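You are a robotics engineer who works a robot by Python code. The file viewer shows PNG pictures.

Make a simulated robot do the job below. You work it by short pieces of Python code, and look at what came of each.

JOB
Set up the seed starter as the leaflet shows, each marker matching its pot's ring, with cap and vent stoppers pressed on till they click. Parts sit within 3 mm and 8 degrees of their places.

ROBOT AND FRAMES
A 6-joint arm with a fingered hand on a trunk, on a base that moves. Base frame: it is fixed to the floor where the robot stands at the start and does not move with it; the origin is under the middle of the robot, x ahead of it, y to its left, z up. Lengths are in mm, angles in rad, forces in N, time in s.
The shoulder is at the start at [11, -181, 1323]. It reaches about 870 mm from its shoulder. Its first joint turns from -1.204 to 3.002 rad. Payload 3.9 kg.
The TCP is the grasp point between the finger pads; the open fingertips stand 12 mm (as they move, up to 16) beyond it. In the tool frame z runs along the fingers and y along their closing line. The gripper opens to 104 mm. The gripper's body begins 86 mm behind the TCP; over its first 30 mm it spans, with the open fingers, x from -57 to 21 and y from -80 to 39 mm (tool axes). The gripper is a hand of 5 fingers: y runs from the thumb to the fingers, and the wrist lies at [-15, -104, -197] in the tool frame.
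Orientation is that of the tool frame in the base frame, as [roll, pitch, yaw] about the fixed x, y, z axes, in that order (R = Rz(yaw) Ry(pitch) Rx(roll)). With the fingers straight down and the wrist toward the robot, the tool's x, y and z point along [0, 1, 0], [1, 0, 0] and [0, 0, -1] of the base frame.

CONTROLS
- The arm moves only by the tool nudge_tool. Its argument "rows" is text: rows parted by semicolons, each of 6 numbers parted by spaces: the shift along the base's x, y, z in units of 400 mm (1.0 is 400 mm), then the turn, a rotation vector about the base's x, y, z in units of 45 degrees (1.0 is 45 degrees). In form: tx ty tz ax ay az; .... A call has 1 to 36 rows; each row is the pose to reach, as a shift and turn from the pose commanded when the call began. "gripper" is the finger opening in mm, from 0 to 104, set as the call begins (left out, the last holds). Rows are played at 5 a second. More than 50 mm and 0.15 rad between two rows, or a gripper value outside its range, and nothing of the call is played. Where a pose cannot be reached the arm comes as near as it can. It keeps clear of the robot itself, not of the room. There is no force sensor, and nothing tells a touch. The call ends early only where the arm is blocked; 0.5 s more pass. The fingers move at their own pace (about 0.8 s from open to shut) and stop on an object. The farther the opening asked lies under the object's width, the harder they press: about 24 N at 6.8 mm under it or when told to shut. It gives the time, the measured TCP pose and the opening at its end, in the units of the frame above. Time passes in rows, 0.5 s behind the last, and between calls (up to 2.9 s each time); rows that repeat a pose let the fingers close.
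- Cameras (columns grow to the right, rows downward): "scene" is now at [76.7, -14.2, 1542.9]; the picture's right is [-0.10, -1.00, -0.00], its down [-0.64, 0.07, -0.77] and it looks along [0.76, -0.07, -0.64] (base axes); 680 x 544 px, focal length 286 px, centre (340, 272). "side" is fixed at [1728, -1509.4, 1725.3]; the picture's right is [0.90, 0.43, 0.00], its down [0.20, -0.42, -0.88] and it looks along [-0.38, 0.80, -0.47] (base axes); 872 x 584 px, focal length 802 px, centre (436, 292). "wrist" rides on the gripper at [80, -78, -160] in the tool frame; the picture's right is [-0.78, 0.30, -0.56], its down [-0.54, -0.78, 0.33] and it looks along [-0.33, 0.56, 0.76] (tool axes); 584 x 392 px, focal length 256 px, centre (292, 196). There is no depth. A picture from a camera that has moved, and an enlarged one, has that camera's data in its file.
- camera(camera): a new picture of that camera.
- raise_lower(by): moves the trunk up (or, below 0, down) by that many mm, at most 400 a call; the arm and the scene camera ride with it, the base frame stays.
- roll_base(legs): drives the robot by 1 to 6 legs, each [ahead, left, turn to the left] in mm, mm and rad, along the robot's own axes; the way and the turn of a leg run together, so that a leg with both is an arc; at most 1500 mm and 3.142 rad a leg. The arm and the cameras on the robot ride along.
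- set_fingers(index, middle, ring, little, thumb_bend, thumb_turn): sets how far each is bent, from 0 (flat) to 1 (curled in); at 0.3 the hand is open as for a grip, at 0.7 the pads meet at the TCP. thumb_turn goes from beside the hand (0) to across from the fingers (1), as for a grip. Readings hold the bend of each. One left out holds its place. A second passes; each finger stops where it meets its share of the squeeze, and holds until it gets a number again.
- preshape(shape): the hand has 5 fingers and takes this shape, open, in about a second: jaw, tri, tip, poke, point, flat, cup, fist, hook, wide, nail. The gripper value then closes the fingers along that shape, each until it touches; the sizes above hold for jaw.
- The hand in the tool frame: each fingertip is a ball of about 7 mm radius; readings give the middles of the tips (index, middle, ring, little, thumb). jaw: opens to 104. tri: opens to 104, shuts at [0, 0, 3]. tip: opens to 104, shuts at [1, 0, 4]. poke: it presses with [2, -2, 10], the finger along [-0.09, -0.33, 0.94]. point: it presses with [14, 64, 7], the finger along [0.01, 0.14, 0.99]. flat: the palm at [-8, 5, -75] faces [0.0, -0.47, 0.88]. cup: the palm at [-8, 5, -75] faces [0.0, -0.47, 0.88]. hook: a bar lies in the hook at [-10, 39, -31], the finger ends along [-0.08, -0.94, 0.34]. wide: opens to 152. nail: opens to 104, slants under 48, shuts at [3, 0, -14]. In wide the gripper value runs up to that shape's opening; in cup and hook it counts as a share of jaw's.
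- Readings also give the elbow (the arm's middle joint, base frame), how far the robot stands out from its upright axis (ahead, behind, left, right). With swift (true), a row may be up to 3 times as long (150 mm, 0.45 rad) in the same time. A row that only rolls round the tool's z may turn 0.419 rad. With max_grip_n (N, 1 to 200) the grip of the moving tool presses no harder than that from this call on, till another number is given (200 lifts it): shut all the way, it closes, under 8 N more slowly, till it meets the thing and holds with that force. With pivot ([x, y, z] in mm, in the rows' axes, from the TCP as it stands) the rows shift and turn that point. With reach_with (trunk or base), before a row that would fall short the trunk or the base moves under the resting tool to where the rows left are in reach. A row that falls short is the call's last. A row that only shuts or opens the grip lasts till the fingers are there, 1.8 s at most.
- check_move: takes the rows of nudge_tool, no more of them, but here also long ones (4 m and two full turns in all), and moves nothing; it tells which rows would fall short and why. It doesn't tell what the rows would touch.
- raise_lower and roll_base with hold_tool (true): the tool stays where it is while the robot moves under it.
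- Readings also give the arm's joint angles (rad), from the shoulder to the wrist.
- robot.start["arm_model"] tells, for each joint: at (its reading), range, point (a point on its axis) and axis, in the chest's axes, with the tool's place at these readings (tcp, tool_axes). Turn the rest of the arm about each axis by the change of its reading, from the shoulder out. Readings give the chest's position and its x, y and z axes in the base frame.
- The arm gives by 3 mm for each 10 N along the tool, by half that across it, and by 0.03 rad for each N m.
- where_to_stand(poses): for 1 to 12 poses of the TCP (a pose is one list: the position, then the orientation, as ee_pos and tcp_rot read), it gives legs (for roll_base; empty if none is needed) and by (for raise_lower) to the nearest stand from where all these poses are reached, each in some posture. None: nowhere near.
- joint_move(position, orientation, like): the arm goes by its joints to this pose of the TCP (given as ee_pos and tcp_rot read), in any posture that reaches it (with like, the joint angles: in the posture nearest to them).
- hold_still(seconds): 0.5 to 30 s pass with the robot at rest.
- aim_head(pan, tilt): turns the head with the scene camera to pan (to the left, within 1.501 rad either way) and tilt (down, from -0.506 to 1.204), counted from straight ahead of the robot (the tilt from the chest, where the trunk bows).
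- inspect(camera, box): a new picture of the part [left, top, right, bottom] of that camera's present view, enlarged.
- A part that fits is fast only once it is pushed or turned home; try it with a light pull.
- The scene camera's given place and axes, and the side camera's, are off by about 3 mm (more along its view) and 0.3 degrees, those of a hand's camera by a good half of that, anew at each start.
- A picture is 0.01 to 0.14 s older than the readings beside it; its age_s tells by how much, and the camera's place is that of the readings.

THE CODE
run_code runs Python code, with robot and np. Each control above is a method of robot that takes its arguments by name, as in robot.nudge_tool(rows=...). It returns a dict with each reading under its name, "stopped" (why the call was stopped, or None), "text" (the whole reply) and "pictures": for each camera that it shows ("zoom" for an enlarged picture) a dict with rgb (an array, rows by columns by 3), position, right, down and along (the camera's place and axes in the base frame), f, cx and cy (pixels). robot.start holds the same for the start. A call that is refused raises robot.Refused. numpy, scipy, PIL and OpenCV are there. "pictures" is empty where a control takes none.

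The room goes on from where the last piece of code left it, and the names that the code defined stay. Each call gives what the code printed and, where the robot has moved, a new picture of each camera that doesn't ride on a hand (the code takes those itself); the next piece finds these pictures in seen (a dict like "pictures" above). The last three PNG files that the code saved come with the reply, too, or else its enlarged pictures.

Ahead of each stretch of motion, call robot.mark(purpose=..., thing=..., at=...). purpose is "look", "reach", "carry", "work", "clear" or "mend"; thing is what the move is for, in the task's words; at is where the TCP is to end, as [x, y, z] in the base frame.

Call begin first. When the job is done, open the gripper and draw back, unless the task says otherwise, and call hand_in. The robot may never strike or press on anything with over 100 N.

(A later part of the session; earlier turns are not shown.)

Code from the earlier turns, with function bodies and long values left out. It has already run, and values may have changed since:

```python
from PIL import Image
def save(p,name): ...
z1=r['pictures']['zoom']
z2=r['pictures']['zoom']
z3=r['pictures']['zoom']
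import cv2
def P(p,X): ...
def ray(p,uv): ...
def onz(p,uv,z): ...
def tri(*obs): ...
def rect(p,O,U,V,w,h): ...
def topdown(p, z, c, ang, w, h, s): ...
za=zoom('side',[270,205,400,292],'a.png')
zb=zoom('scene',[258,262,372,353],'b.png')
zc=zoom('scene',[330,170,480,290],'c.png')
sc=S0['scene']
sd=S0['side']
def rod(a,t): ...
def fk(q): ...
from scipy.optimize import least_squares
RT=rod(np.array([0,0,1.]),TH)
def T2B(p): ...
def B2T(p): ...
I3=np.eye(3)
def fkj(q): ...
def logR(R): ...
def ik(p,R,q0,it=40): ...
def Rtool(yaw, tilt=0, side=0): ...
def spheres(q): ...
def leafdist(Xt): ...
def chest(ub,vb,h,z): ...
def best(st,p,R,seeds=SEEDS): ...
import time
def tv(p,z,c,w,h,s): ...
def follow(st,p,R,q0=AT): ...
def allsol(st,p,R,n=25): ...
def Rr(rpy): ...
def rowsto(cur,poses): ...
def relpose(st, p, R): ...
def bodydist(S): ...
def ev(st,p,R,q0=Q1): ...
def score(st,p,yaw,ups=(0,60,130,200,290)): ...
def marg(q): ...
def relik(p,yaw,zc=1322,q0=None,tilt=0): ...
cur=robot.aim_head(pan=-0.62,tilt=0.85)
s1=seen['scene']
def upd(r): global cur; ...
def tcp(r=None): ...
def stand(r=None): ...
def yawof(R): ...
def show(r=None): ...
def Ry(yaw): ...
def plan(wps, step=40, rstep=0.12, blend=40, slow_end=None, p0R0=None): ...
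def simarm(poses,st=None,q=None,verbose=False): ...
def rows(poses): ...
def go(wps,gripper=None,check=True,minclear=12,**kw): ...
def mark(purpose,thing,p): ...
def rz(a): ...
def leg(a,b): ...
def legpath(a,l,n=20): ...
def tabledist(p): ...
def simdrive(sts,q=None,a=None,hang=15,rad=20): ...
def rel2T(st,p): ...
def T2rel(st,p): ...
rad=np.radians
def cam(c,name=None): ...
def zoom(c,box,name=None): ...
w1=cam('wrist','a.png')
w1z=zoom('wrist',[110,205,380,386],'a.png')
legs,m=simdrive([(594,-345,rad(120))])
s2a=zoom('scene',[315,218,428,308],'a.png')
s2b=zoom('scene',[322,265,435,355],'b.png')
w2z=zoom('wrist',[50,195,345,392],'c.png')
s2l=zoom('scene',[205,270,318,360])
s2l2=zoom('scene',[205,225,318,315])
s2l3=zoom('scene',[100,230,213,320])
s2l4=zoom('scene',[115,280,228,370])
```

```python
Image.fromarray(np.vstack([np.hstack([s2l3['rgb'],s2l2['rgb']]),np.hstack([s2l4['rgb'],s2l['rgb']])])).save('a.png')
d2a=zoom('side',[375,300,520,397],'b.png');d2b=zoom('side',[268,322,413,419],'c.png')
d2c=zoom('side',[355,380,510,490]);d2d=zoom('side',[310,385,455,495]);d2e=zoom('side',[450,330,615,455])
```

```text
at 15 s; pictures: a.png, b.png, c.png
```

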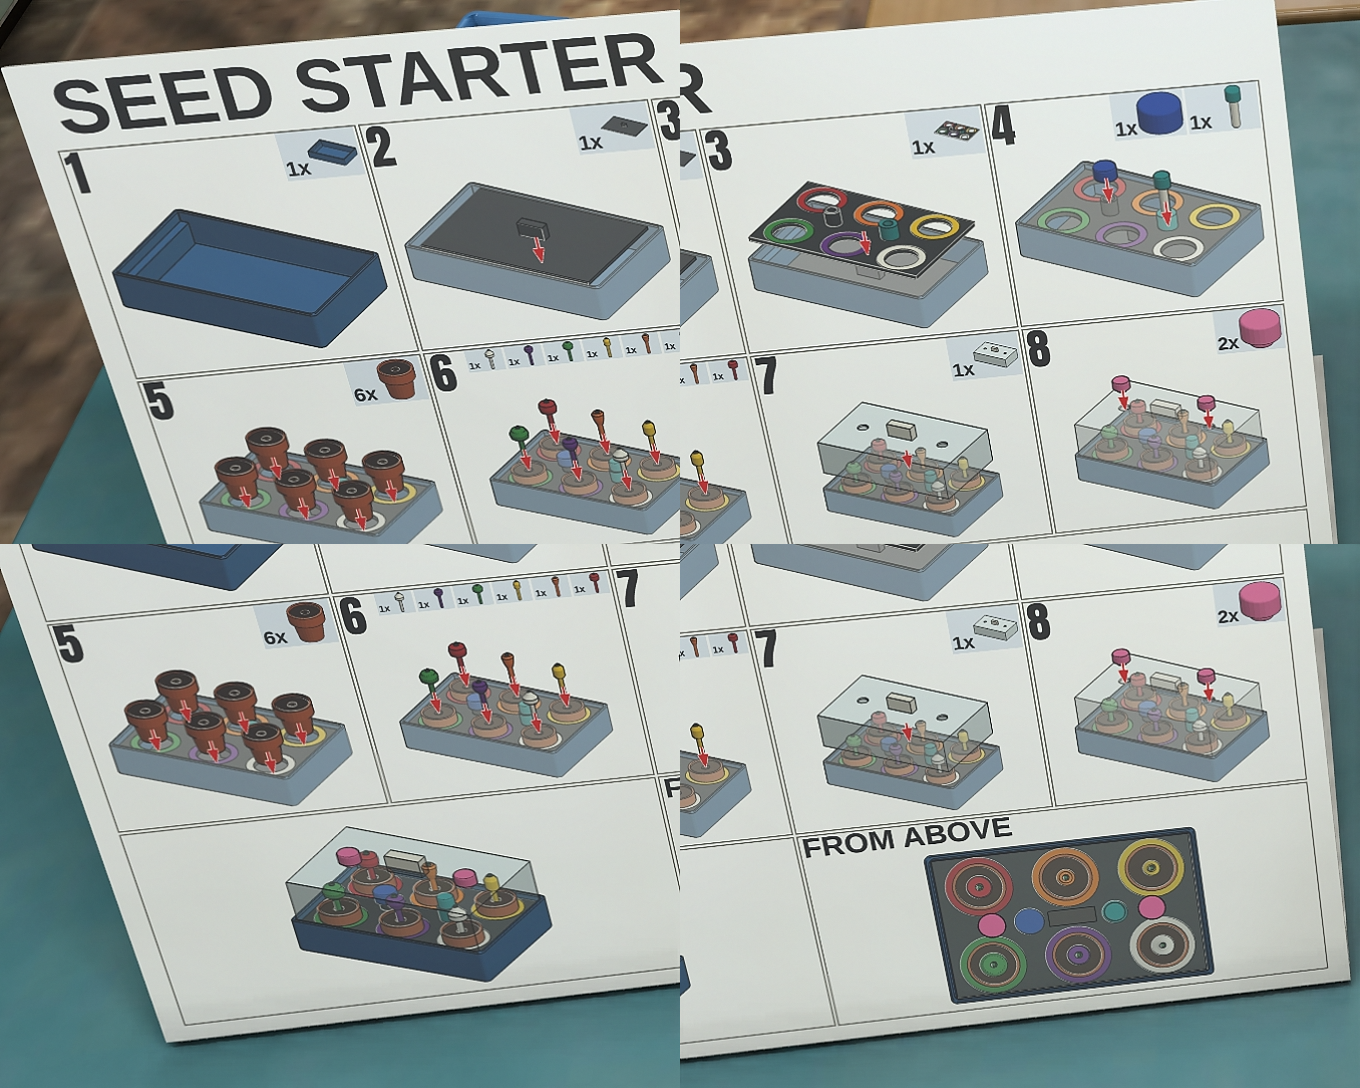

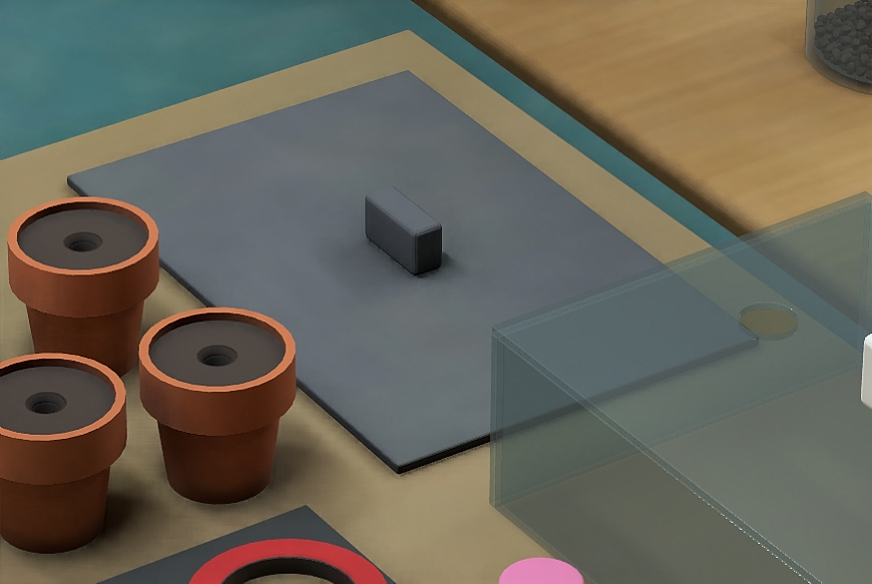

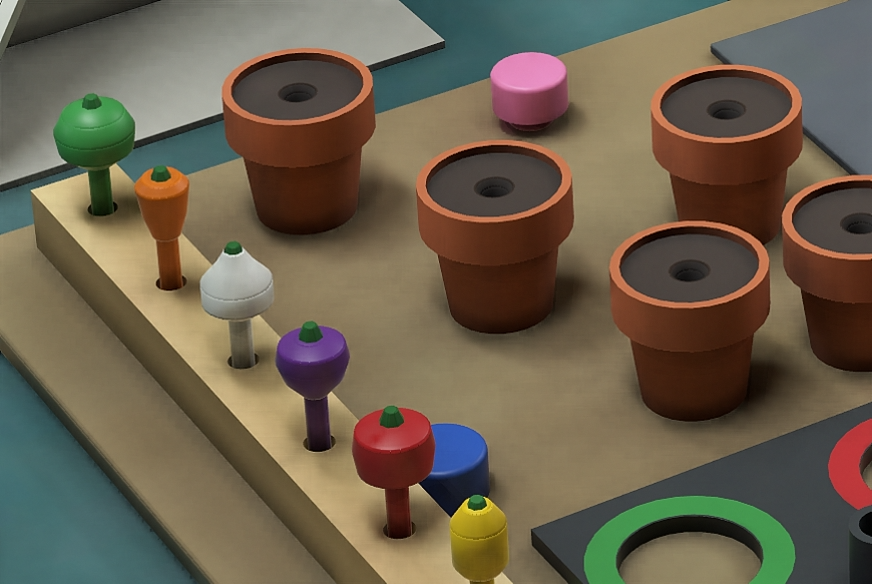

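```python
from scipy.ndimage import map_coordinates,gaussian_filter
CAL={c:np.zeros(6) for c in('scene','side','wrist')}   # rot (mrad), shift (mm) in camera axes
for p_,c_ in [(z1,'side'),(z2,'side'),(za,'side'),(z3,'scene'),(zb,'scene'),(zc,'scene'),(sc,'scene'),(sd,'side'),(s1,'scene')]: p_['cam']=c_
def expm(w):
    t=np.linalg.norm(w);return I3 if t<1e-12 else rod(np.array(w,float),t)
def campose(p,cal=None,ex=None):
    if '_o' not in p:
        p['_o']=B2T(p['position']);M=RT.T@np.stack([p['right'],p['down'],p['along']],1);U_,_,V_=np.linalg.svd(M);p['_R']=U_@V_
    c=CAL[p['cam']] if cal is None else cal
    if ex is None: ex=p.get('ex')
    if ex is not None:c=c+ex
    return p['_o']+p['_R']@c[3:],p['_R']@expm(c[:3]*1e-3)
def PR(p,X,cal=None,ex=None):
    o,R=campose(p,cal,ex);d=(np.asarray(X,float)-o)@R
    return np.stack([p['cx']-0.5+p['f']*d[...,0]/d[...,2],p['cy']-0.5+p['f']*d[...,1]/d[...,2]],-1)
def RAY(p,uv):
    o,R=campose(p);d=R@np.array([(uv[0]+0.5-p['cx'])/p['f'],(uv[1]+0.5-p['cy'])/p['f'],1]);return o,d/np.linalg.norm(d)
def ONZ(p,uv,z):
    o,d=RAY(p,uv);return o+d*(z-o[2])/d[2]
def TRI(*obs):
    A=np.zeros((3,3));b=np.zeros(3)
    for p,uv in obs:
        o,d=RAY(p,uv);M=I3-np.outer(d,d);A+=M;b+=M@o
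    X=np.linalg.solve(A,b);return X,[np.round(PR(p,X)-np.array(uv),1).tolist() for p,uv in obs]
def circ(c,r,a0=0,a1=360,n=48):
    t=np.radians(np.linspace(a0,a1,n,endpoint=(a1-a0)<360));return np.array(c,float)+r*np.stack([np.cos(t),np.sin(t),0*t],1)
def seg(a,b,n=20,s0=0.06,s1=0.94):
    s=np.linspace(s0,s1,n)[:,None];return np.array(a,float)*(1-s)+np.array(b,float)*s
def rectpts(c,yaw,L,W):
    R=rz(np.radians(yaw));return [np.array(c,float)+R@np.array([i*L/2,j*W/2,0]) for i,j in[(-1,-1),(1,-1),(1,1),(-1,1)]]
def findedge(p,uv,w,thr=6,pol=None):
    if '_g' not in p:p['_g']=gaussian_filter(np.array(p['rgb'],float),(0.7,0.7,0))
    g=p['_g'];t=np.gradient(uv,axis=0);t/=np.linalg.norm(t,axis=1)[:,None]+1e-9;n=np.stack([t[:,1],-t[:,0]],1)
    s=np.arange(-w-1,w+1.01,0.25);prof=0
    for k in(-1.5,0,1.5):
        q=uv[:,None]+n[:,None]*s[None,:,None]+t[:,None]*k
        prof=prof+np.stack([map_coordinates(g[...,c],[q[...,1],q[...,0]],order=1,mode='nearest') for c in range(3)],-1)/3
    d=(prof[:,4:]-prof[:,:-4]);mag=np.linalg.norm(d,axis=2) if pol is None else np.maximum(0,d@np.array(pol,float)/np.linalg.norm(pol));s=s[2:-2]
    i=mag.argmax(1);off=np.zeros(len(uv))
    for k in range(len(uv)):
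        m=mag[k];lo=max(0,i[k]-6);hi=min(len(s),i[k]+7);ww=np.maximum(0,m[lo:hi]-0.6*m[i[k]]);off[k]=(ww@s[lo:hi])/(ww.sum()+1e-9)
    H,W=g.shape[:2];ok=(mag.max(1)>thr)&(i>0)&(i<len(s)-1)&(uv[:,0]>w+2)&(uv[:,0]<W-w-3)&(uv[:,1]>w+2)&(uv[:,1]<H-w-3)
    return uv+n*off[:,None],n,ok
def draw(p,curves,pts=None,sc_=1,col=(0,255,0),crop=None):
    im=np.array(p['rgb']).astype(np.uint8).copy()
    if sc_!=1: im=cv2.resize(im,None,fx=sc_,fy=sc_,interpolation=cv2.INTER_CUBIC)
    for X in curves:
        uv=(PR(p,X)+0.5)*sc_-0.5
        if np.abs(uv).max()>2e4: continue
        if len(uv)==1: cv2.drawMarker(im,tuple(int(round(x)) for x in uv[0]),col,cv2.MARKER_CROSS,9,1)
        else: cv2.polylines(im,[np.round(uv*16).astype(np.int32)],False,col,1,cv2.LINE_AA,4)
    if pts is not None:
        for q in pts: cv2.circle(im,tuple(int(round(((x+0.5)*sc_-0.5)*16)) for x in q),16,(255,0,255),-1,cv2.LINE_AA,4)
    return im
def out(im,name): Image.fromarray(im).save(name)
def fit(par,free,obs,ws=(8,4,2.5),prior=None,pts=(),sig=0.5,verbose=True):
    # par: dict name->array ; obs: (pic, fn(par)->Nx3 [,opts]); cameras 'cal_x' and shot offsets 'ex_id' may be in par
    par={k:np.array(v,float).reshape(-1) for k,v in par.items()};prior=prior or {}
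    sl=[];x0=[]
    for k in free:
        nm,idx=(k,range(len(par[k]))) if isinstance(k,str) else k
        for i in idx: sl.append((nm,i));x0.append(par[nm][i])
    def unp(x):
        q={k:v.copy() for k,v in par.items()}
        for (nm,i),v in zip(sl,x):q[nm][i]=v
        return q
    def pj(p,X,q): return PR(p,X,q.get('cal_'+p['cam']),q.get('ex_'+str(p.get('shot'))))
    x=np.array(x0,float);meas=[]
    for w in ws:
        q=unp(x);meas=[]
        for o in obs:
            op=o[2] if len(o)>2 else {}
            m,n,ok=findedge(o[0],pj(o[0],o[1](q),q),w*op.get('ws',1),op.get('thr',6),op.get('pol'))
            if 'mask' in op: ok&=op['mask'](m)
            meas.append((m,n,ok,op.get('sig',sig)))
        def res(x):
            q=unp(x);r=[]
            for o,(m,n,ok,sg) in zip(obs,meas):
                e=((pj(o[0],o[1](q),q)-m)*n).sum(1)[ok]/sg
                r.append(np.sign(e)*np.sqrt(4*np.log1p(e*e/4))*min(1,np.sqrt(12/max(1,ok.sum()))))
            for p,fn,uv,sg in pts: r.append((pj(p,fn(q),q)-np.array(uv)).ravel()/sg)
            for k,(mu,sg) in prior.items(): r.append(((q[k]-mu)/sg).ravel())
            r.append((x-np.array(x0))*1e-3)
            return np.concatenate(r)
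        so=least_squares(res,x,method='lm' if len(res(x))>=len(x) else 'trf',x_scale=1.0,diff_step=None,max_nfev=60*len(x));x=so.x
    q=unp(x);sd_=np.sqrt(np.diag(np.linalg.inv(so.jac.T@so.jac)));q['_sd']={}
    for (nm,i),v in zip(sl,sd_):q['_sd'].setdefault(nm,[]).append(round(float(v),2))
    q['_meas']=meas;q['_obs']=obs
    q['_res']=[(int(ok.sum()),round(float(np.median(np.abs(((pj(o[0],o[1](q),q)-m)*n).sum(1)[ok]))),2) if ok.any() else None) for o,(m,n,ok,sg) in zip(obs,meas)]
    if verbose:
        for nm in q['_sd']: print(nm,q[nm].round(2),'+-',q['_sd'][nm])
        print('res',q['_res'])
    return q
def drawfit(q,p,sc_=1,extra=()):
    cs=[o[1](q) for o in q['_obs'] if o[0] is p]+list(extra);pts=[m[ok] for o,(m,n,ok,sg) in zip(q['_obs'],q['_meas']) if o[0] is p]
    old=CAL[p['cam']];oe=p.get('ex');CAL[p['cam']]=q.get('cal_'+p['cam'],old);p['ex']=q.get('ex_'+str(p.get('shot')),oe)
    im=draw(p,cs,np.vstack(pts) if pts else None,sc_);CAL[p['cam']]=old;p['ex']=oe;return im
np.set_printoptions(precision=2,suppress=True,linewidth=170)
print('mat',TRI((w2z,(127,173)),(s2a,(104,270)),(d2a,(67,177))))
print('mat',TRI((w2z,(231,26)),(s2a,(85,90)),(d2a,(409,70))))
print('mat',TRI((w2z,(362,271)),(d2a,(399,467))))
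print('mat',TRI((w2z,(418,131)),(d2a,(759,338))))
print('potA',TRI((w2z,(219,293)),(s2a,(316,272)),(d2a,(83,241))))
print('potB',TRI((w2z,(321,327)),(d2a,(217,355))))
print('potC',TRI((s2a,(349,409)),(d2b,(494,187))))
print('potD',TRI((s2b,(124,189)),(d2b,(297,92))))
print('tab',TRI((w2z,(299,146)),(s2a,(290,138)),(d2a,(403,209))))
```

```text
mat (array([637.21, 344.27, 870.29]), [[-2.2, 2.0], [-1.1, -2.6], [3.3, 2.6]])
mat (array([637.5 , 485.7 , 870.59]), [[-0.8, 1.3], [-1.3, -2.5], [1.5, 2.0]])
mat (array([848.65, 345.25, 870.08]), [[-1.5, 1.4], [5.0, -1.4]])
mat (array([849.38, 485.17, 870.44]), [[-0.5, 0.4], [1.7, -0.9]])
potA (array([736.77, 294.81, 911.19]), [[-0.2, 3.0], [-3.7, -2.4], [2.8, 3.1]])
potB (array([817.4 , 297.25, 911.46]), [[-1.4, 1.4], [4.0, -0.7]])
potC (array([739.38, 207.4 , 912.78]), [[-0.2, -1.9], [-1.8, 2.1]])
potD (array([652.85, 180.27, 912.8 ]), [[-0.2, -1.6], [-1.5, 1.7]])
tab (array([743.21, 414.17, 888.54]), [[1.0, 1.9], [-3.9, -1.2], [1.7, 1.5]])
at 15 s; pictures: none, as the robot has not moved
```

```python
for p_,s_ in [(w1z,'w1'),(w2z,'w2'),(s2a,'s2'),(s2b,'s2'),(zb,'s0'),(zc,'s0')]:p_['shot']=s_
par=dict(cal_scene=np.zeros(6),cal_side=np.zeros(6),cal_wrist=np.zeros(6),ex_w1=np.zeros(6),ex_w2=np.zeros(6),ex_s2=np.zeros(6),ex_s0=np.zeros(6),
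  mat=[743,415,870.3,0,212,141],potz=[914.5,20.3],pA=[736.8,294.8],pB=[817.4,297.2],pC=[739.4,207.4],pD=[652.9,180.3],pE=[817,233],
  plate=[976,231,876,0,79.5,41.5,30],tray=[248,395,907,-12,246,156])
for k in ('red','green','yellow','white'):pass
def matedge(i,s0=0.06,s1=0.94):
    def f(q):
        m=q['mat'];c=rectpts(m[:3],m[3],m[4],m[5]);return seg(c[i],c[(i+1)%4],20,s0,s1)
    return f
def potin(k,a0=0,a1=360): return lambda q:circ([*q[k],q['potz'][0]],q['potz'][1],a0,a1,32)
RINGS=dict(green=(-1,-1),purple=(0,-1),white=(1,-1),red=(-1,1),orange=(0,1),yellow=(1,1))
def ringc(pl,k):
    i,j=RINGS[k];return pl[:3]+rz(np.radians(pl[3]))@np.array([i*pl[4],j*pl[5],0])
def ring(k,a0=0,a1=360,nm='plate'): return lambda q:circ(ringc(q[nm],k),q[nm][6],a0,a1,32)
q0={k:np.array(v,float) for k,v in par.items()}
cs=[matedge(i)(q0) for i in range(4)]+[potin(k)(q0) for k in('pA','pB','pC','pD','pE')]+[ring(k)(q0) for k in RINGS]
out(np.hstack([draw(d2a,cs),draw(d2c,cs)]),'a.png');out(np.hstack([draw(s2a,cs),draw(zc,cs)]),'b.png');out(draw(w2z,cs,sc_=2),'c.png')
```

```text
at 15 s; pictures: a.png, b.png, c.png
```

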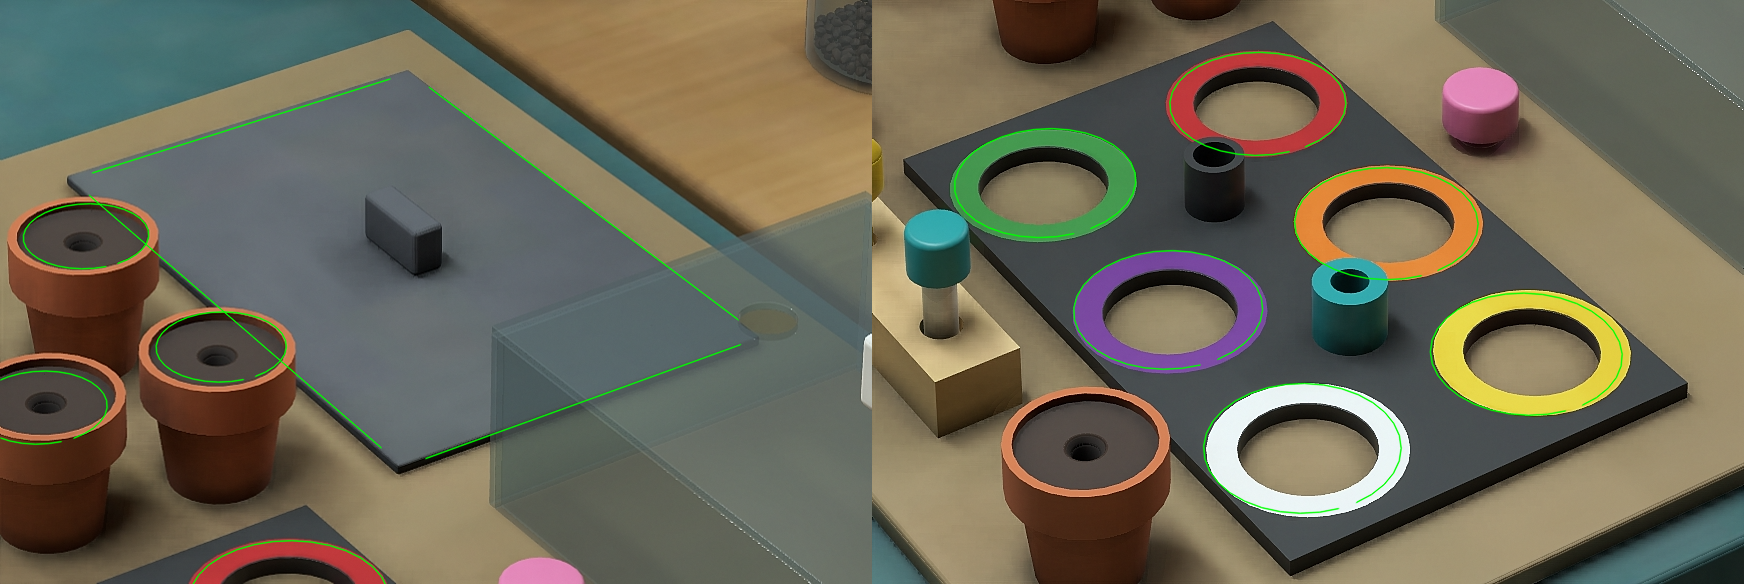

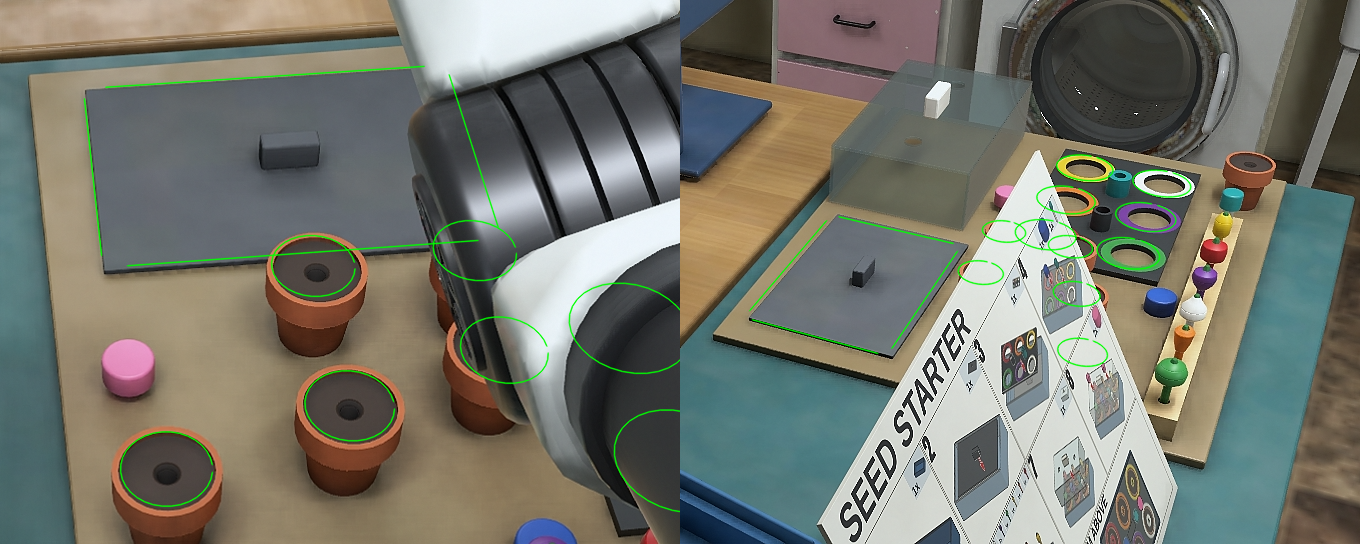

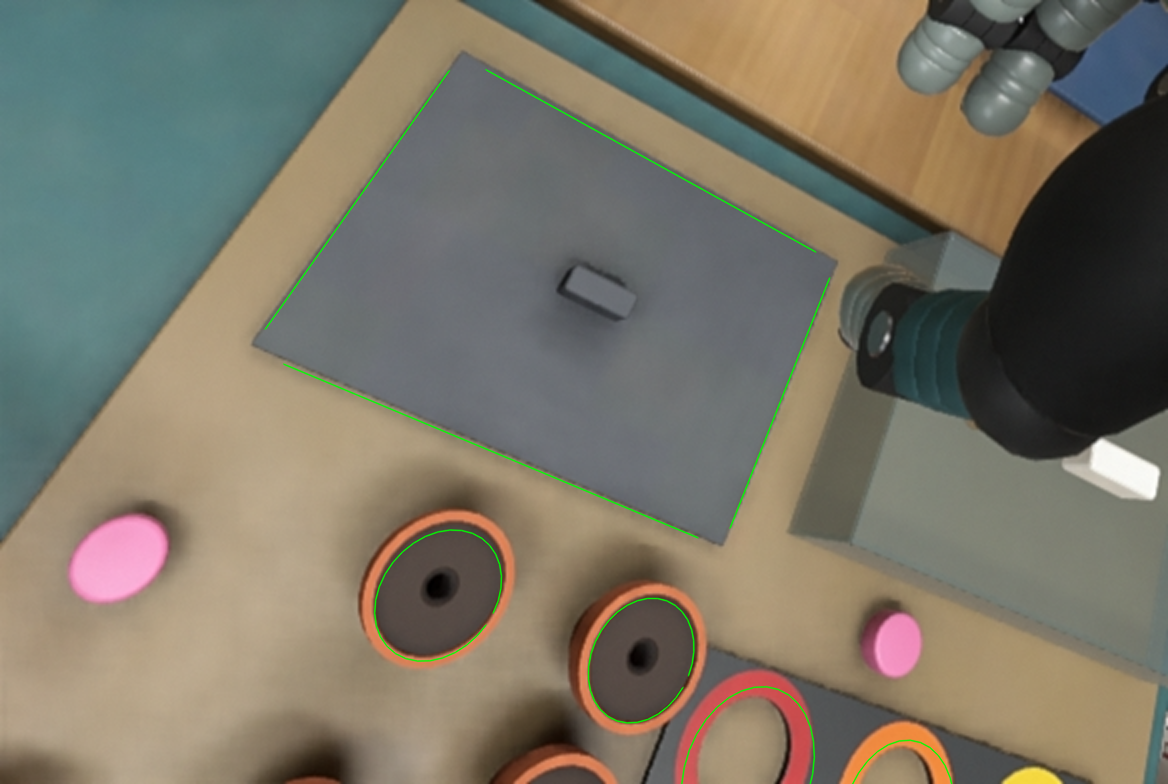

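```python
def boxedge(p,nm,i,th,s0=0.06,s1=0.94):
    def f(q):
        m=q[nm];c=rectpts(m[:3],m[3],m[4],m[5]);a,b=c[i],c[(i+1)%4];o=campose(p)[0]
        outw=np.cross(b-a,[0,0,1]);dz=np.array([0,0,th if (o-a)@outw>0 else 0])
        return seg(a-dz,b-dz,20,s0,s1)
    return f
PM=dict(pol=(-1,-0.6,0.1));PP=dict(pol=(-1,-0.4,-0.2));PRG=dict(pol=(1,1,1))
par['pE']=[818.5,239];par['potz']=[914.5,21];par['plate']=[976,231,876,0,80,41.5,30.5]
obs=[(w2z,boxedge(w2z,'mat',i,3),PM) for i in range(4)]
obs+=[(d2a,boxedge(d2a,'mat',3,3),PM),(d2a,boxedge(d2a,'mat',2,3,0.3,0.94),PM),(d2a,boxedge(d2a,'mat',0,3,0.8,0.97),PM),(d2a,boxedge(d2a,'mat',1,3,0.03,0.22),PM)]
obs+=[(s2a,boxedge(s2a,'mat',3,3),PM),(s2a,boxedge(s2a,'mat',2,3,0.25,0.94),PM),(s2a,boxedge(s2a,'mat',0,3,0.05,0.4),PM)]
obs+=[(zc,boxedge(zc,'mat',i,3),PM) for i in range(4)]
obs+=[(w2z,potin(k),PP) for k in('pA','pB')]+[(d2a,potin(k),PP) for k in('pA','pB')]+[(d2b,potin(k),PP) for k in('pA','pC','pD','pE')]+[(s2a,potin(k),PP) for k in('pA','pC','pD')]
obs+=[(d2c,ring(k),PRG) for k in RINGS]+[(zc,ring(k),PRG) for k in('green','purple','white','yellow')]
prior=dict(cal_scene=(0,np.array([4,4,4,2.5,2.5,4])),cal_side=(0,np.array([4,4,4,2.5,2.5,4])),cal_wrist=(0,np.array([2.5,2.5,2.5,1.5,1.5,2])))
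for s_ in('w1','w2','s2','s0'):prior['ex_'+s_]=(0,np.array([.8,.8,.8,.4,.4,.4]))
free=[k for k in par if k!='tray']
t0=time.time();F1=fit(par,free,obs,ws=(9,5,3),prior=prior);print(time.time()-t0)
out(np.hstack([drawfit(F1,d2a),drawfit(F1,d2c)]),'a.png');out(np.hstack([drawfit(F1,s2a),drawfit(F1,zc)]),'b.png');out(drawfit(F1,w2z,2),'c.png')
```

```text
cal_scene [-0.37 -1.81  1.53 -0.93 -1.12  3.23] +- [0.94, 1.27, 1.22, 1.43, 1.4, 1.97]
cal_side [ 0.36 -0.99  0.05  0.33  0.49  0.06] +- [0.51, 1.13, 0.76, 1.92, 1.59, 3.19]
cal_wrist [-2.19 -0.89 -1.97 -0.82  1.   -2.4 ] +- [1.83, 1.72, 1.64, 1.12, 1.11, 1.36]
ex_w1 [0. 0. 0. 0. 0. 0.] +- [0.8, 0.8, 0.8, 0.4, 0.4, 0.4]
ex_w2 [-0.22 -0.09 -0.2  -0.06  0.07 -0.1 ] +- [0.78, 0.78, 0.78, 0.39, 0.39, 0.4]
ex_s2 [-0.01  0.22 -0.1   0.08 -0.    0.06] +- [0.63, 0.72, 0.71, 0.39, 0.39, 0.39]
ex_s0 [-0.   -0.29  0.17 -0.1  -0.03 -0.03] +- [0.62, 0.71, 0.71, 0.39, 0.39, 0.39]
mat [742.35 412.49 871.58  -0.25 214.02 141.9 ] +- [1.0, 0.92, 1.59, 0.08, 0.43, 0.28]
potz [914.94  21.34] +- [1.54, 0.05]
pA [735.87 292.79] +- [0.96, 0.96]
pB [817.84 294.12] +- [1.02, 0.97]
pC [737.23 207.76] +- [0.96, 1.02]
pD [650.96 180.43] +- [0.95, 1.05]
pE [812.46 236.08] +- [1.01, 1.01]
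plate [974.15 231.68 874.24   0.85  80.03  42.    30.99] +- [1.2, 1.08, 1.61, 0.08, 0.17, 0.09, 0.07]
res [(20, 0.16), (20, 0.08), (20, 0.1), (20, 0.04), (20, 0.04), (20, 0.04), (20, 0.11), (20, 0.03), (20, 0.06), (20, 0.07), (20, 0.06), (20, 0.08), (20, 0.02), (20, 0.07), (20, 0.02), (32, 0.17), (32, 0.23), (32, 0.09), (32, 0.07), (32, 0.06), (32, 0.07), (32, 0.07), (32, 0.05), (32, 0.07), (32, 0.06), (32, 0.05), (32, 0.05), (32, 0.05), (32, 0.08), (29, 0.08), (30, 0.07), (32, 0.05), (32, 0.08), (32, 0.07), (32, 0.07), (31, 0.07)]
11.856608867645264
at 15 s; pictures: a.png, b.png, c.png
```

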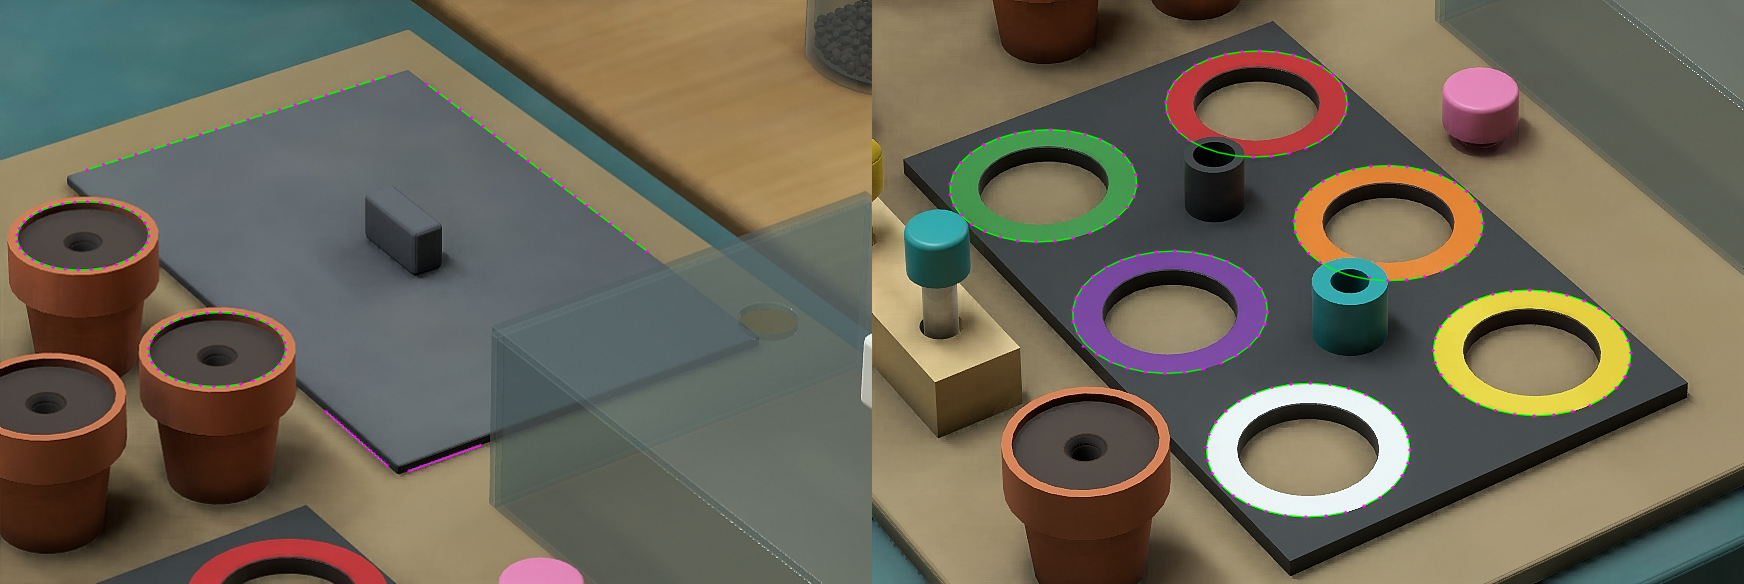

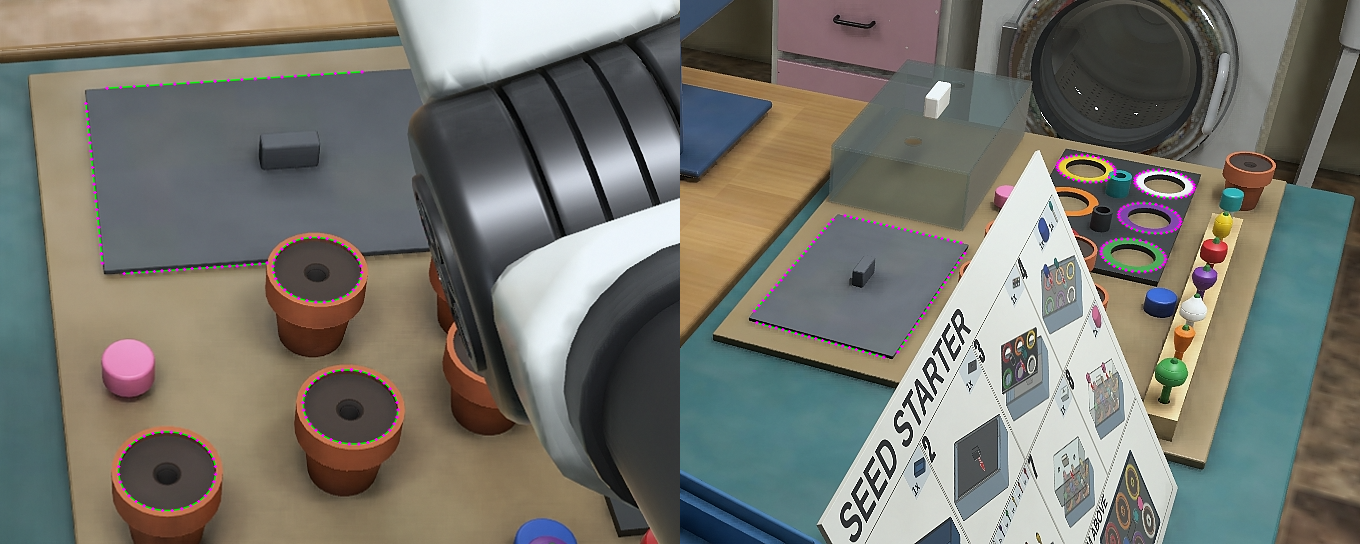

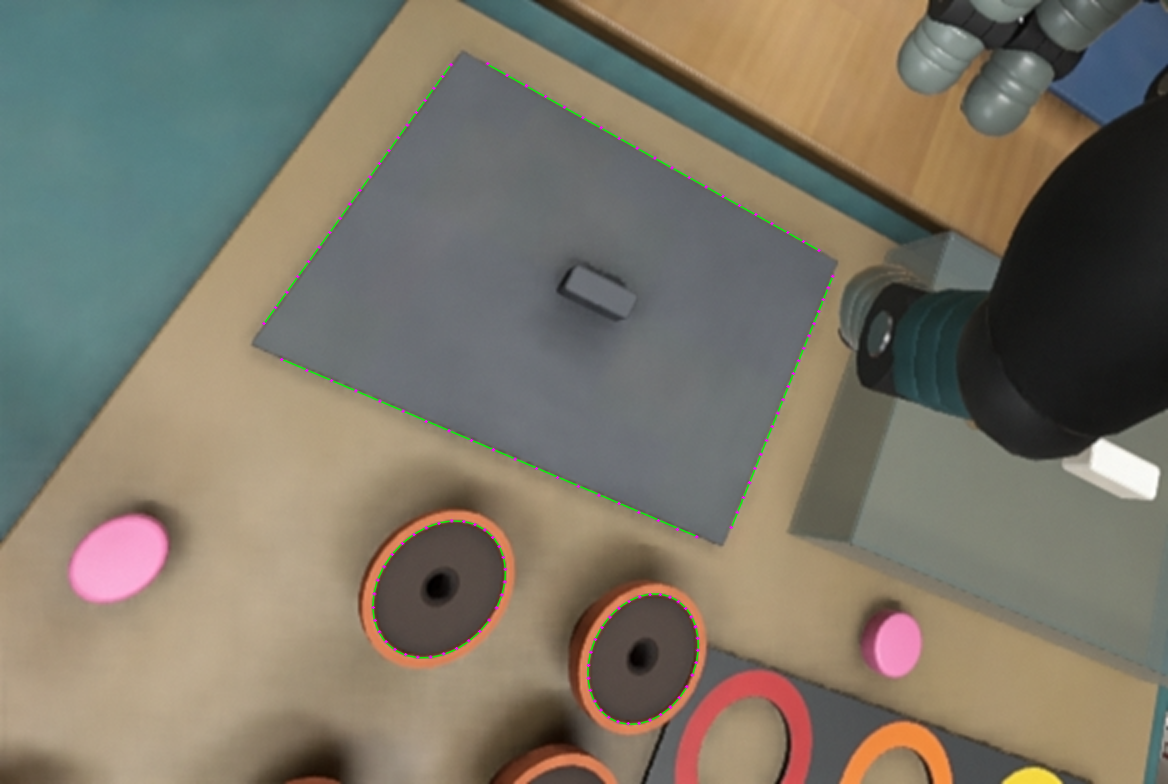

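```python
def adopt(F):
    for c in CAL:
        if 'cal_'+c in F: CAL[c]=F['cal_'+c].copy()
adopt(F1)
print('tab',TRI((s2a,(262,134)),(d2a,(392,187))),TRI((s2a,(319,130)),(d2a,(441,226))),TRI((s2a,(320,142)),(d2a,(416,234))))
print(ONZ(d2a,(416,276),871.6),ONZ(d2a,(442,266),871.6),ONZ(d2a,(366,236),871.6))
print('tray outer',TRI((za,(679,358)),(zb,(394,56))),TRI((za,(245,430)),(zb,(613,167)),(w1z,(352,377))),TRI((za,(497,107)),(zb,(70,306)),(w1z,(240,31))),TRI((zb,(305,467)),(w1z,(91,192))))
print('floor corner',TRI((za,(501,219)),(w1z,(233,57))))
print('ledge near',ONZ(za,(498,152),895),ONZ(za,(492,143),895))
print('floor far-left',ONZ(zb,(388,124),866), ONZ(zb,(387,86),895))
out(cv2.resize(np.array(w1z['rgb'])[10:392,60:460],None,fx=2.6,fy=2.6,interpolation=cv2.INTER_CUBIC),'a.png')
out(cv2.resize(np.array(zb['rgb']),None,fx=2,fy=2,interpolation=cv2.INTER_CUBIC),'b.png')
```

```text
tab (array([727.76, 417.61, 889.13]), [[0.0, 0.2], [0.1, -0.2]]) (array([758.9 , 417.02, 889.68]), [[0.0, 0.2], [0.2, -0.3]]) (array([757.98, 407.73, 889.28]), [[0.1, 0.5], [0.5, -0.7]])
[756.65 408.5  871.6 ] [756.02 419.39 871.6 ] [725.72 408.35 871.6 ]
tray outer (array([382.21, 445.27, 907.33]), [[-2.8, 2.6], [-1.6, -1.7]]) (array([350.88, 293.91, 907.18]), [[0.7, 0.2], [-0.4, -0.5], [-0.5, 0.6]]) (array([143.2 , 496.72, 908.27]), [[2.1, -0.1], [-0.8, -2.0], [-1.8, 1.1]]) (array([106.89, 341.09, 912.22]), [[-2.4, 0.3], [0.1, 1.6]])
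floor corner (array([156.66, 489.16, 867.69]), [[2.0, -1.0], [-0.7, 0.7]])
ledge near [154.84 489.54 895.  ] [145.59 491.61 895.  ]
floor far-left [367.57 442.26 866.  ] [368.47 441.97 895.  ]
at 15 s; pictures: a.png, b.png
```

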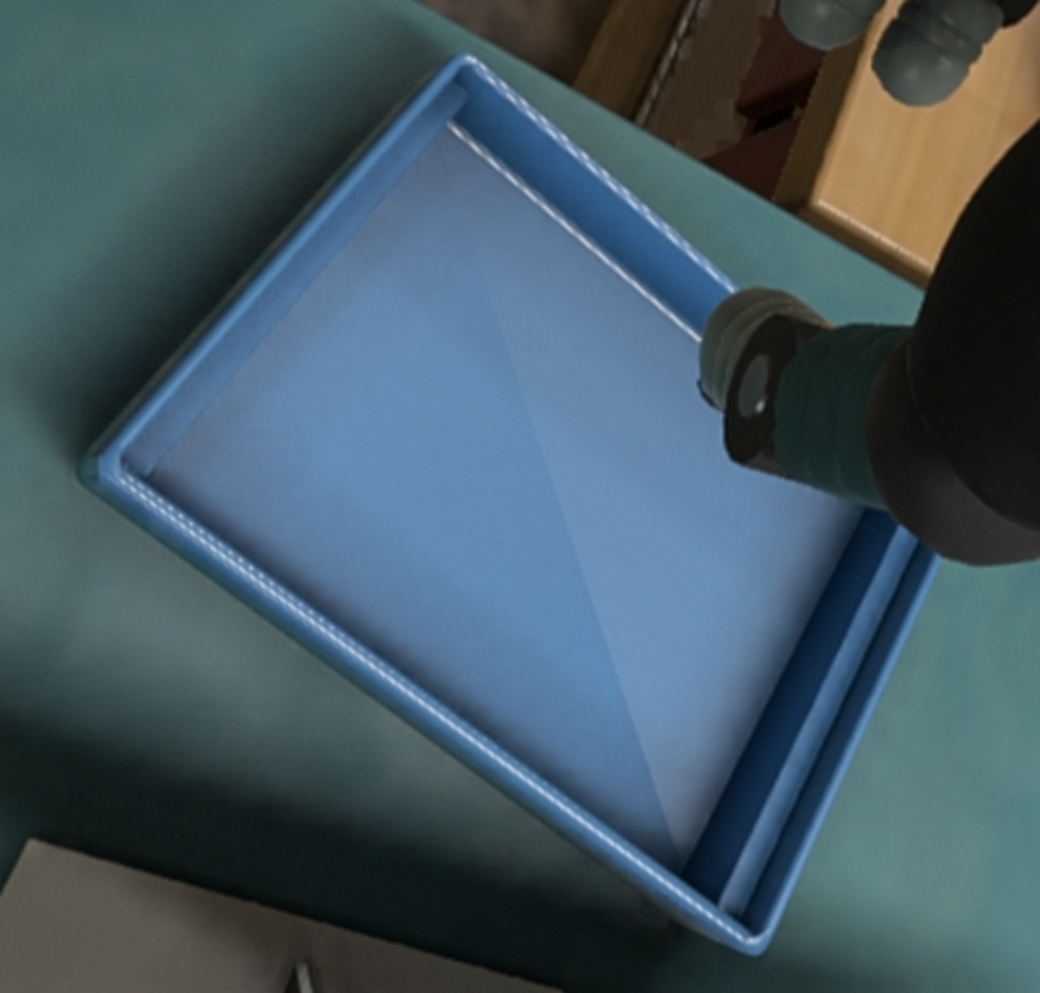

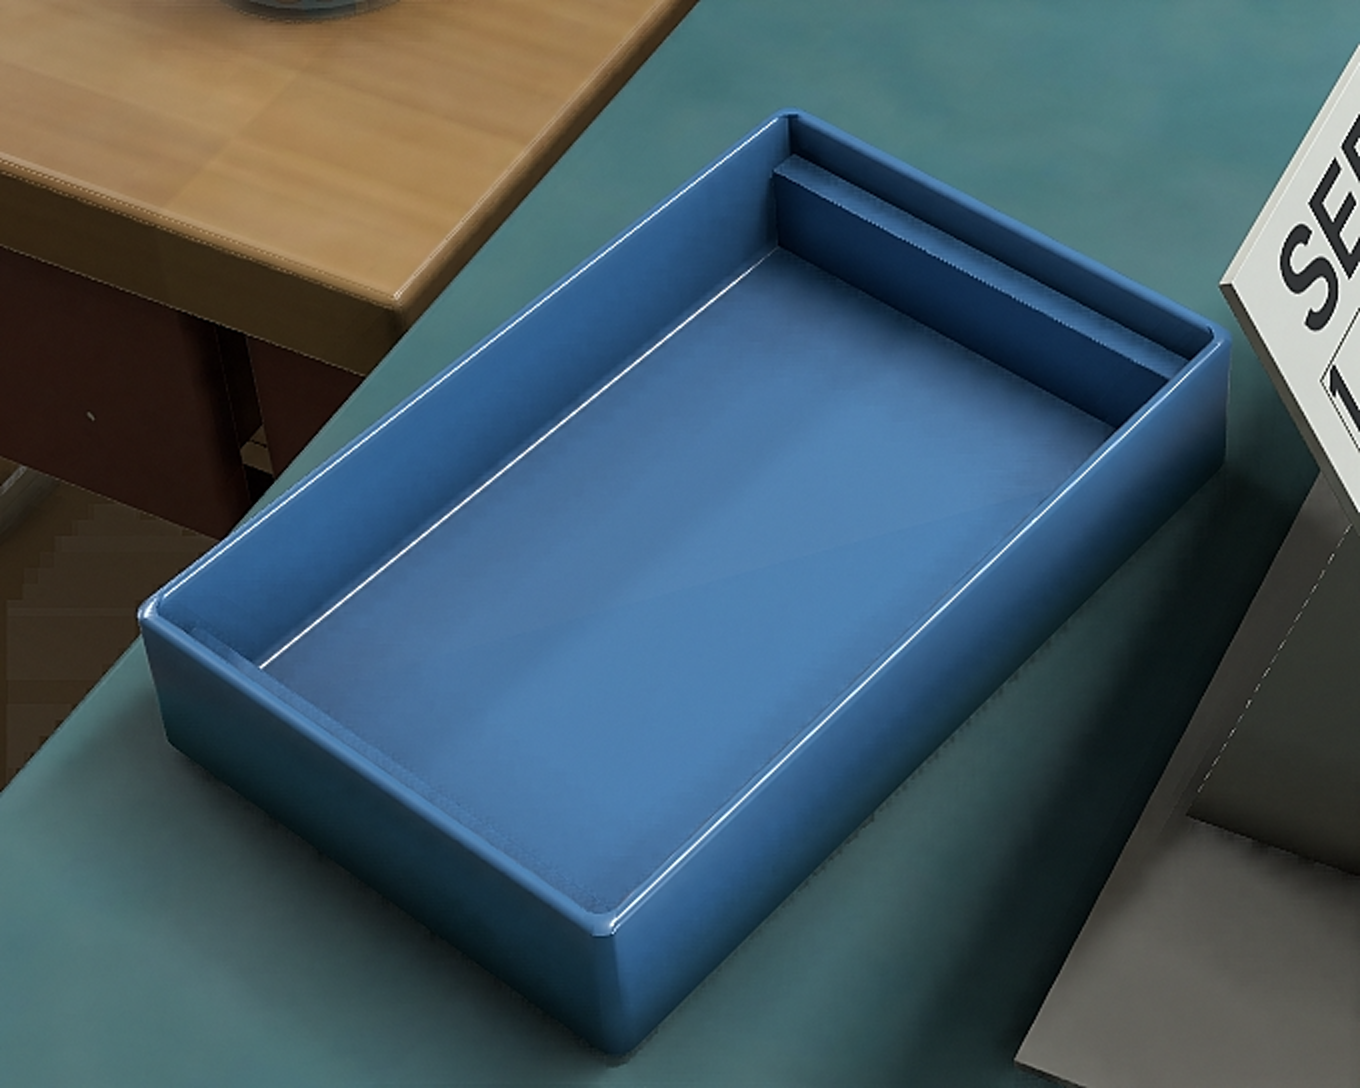

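```python
def TP(q,x,y,z):
    t=q['tray'];return np.array([t[0],t[1],0])+rz(np.radians(t[2]))@np.array([x,y,0])+[0,0,z]
def tline(fa,fb,s0=0.08,s1=0.92): return lambda q:seg(TP(q,*fa(q['td'])),TP(q,*fb(q['td'])),20,s0,s1)
# td: 0 hL,1 hW,2 ztop,3 zbot,4 ledge hL,5 ledge z,6 floor z,7 inner hW, 8 inner hL
def E(x,y,z,s0=0.08,s1=0.92):
    # x or y is None: the edge runs along that axis; each given as (sign,index)
    if x is None: return tline(lambda d:(-d[0],y[0]*d[y[1]],d[z]),lambda d:(d[0],y[0]*d[y[1]],d[z]),s0,s1)
    return tline(lambda d:(x[0]*d[x[1]],-d[1],d[z]),lambda d:(x[0]*d[x[1]],d[1],d[z]),s0,s1)
par2={k:F1[k] for k in par};par2['tray']=[246,394,-12];par2['td']=[124,78,907.5,862,109,895,866,74,120]
tobs=[(zb,E(None,(1,1),2,0.45,0.92)),(zb,E((1,0),None,2)),(zb,E((-1,0),None,3)),(zb,E(None,(-1,1),3,0.08,0.5)),(zb,E((1,4),None,5,0.15)),(zb,E((1,8),None,5,0.15)),(zb,E((1,4),None,6,0.3)),(zb,E(None,(1,7),6,0.25,0.9)),
 (za,E(None,(1,1),2)),(za,E((-1,0),None,2,0.45)),(za,E((1,0),None,3,0.15)),(za,E((-1,4),None,5,0.45)),(za,E((-1,4),None,6,0.35)),
 (w1z,E(None,(1,1),2,0.05,0.45)),(w1z,E((1,0),None,2,0.08,0.65)),(w1z,E((1,4),None,6,0.15,0.65)),(w1z,E((1,4),None,5,0.1,0.65)),(w1z,E((-1,4),None,5)),(w1z,E(None,(1,7),6,0.1,0.5)),(w1z,E(None,(-1,1),3)),(w1z,E((-1,0),None,3))]
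q0={k:np.array(v,float) for k,v in par2.items()}
out(draw(zb,[o[1](q0) for o in tobs if o[0] is zb],sc_=2),'a.png');out(draw(za,[o[1](q0) for o in tobs if o[0] is za],sc_=1.5),'b.png');out(draw(w1z,[o[1](q0) for o in tobs if o[0] is w1z],sc_=2.5),'c.png')
```

```text
at 15 s; pictures: a.png, b.png, c.png
```

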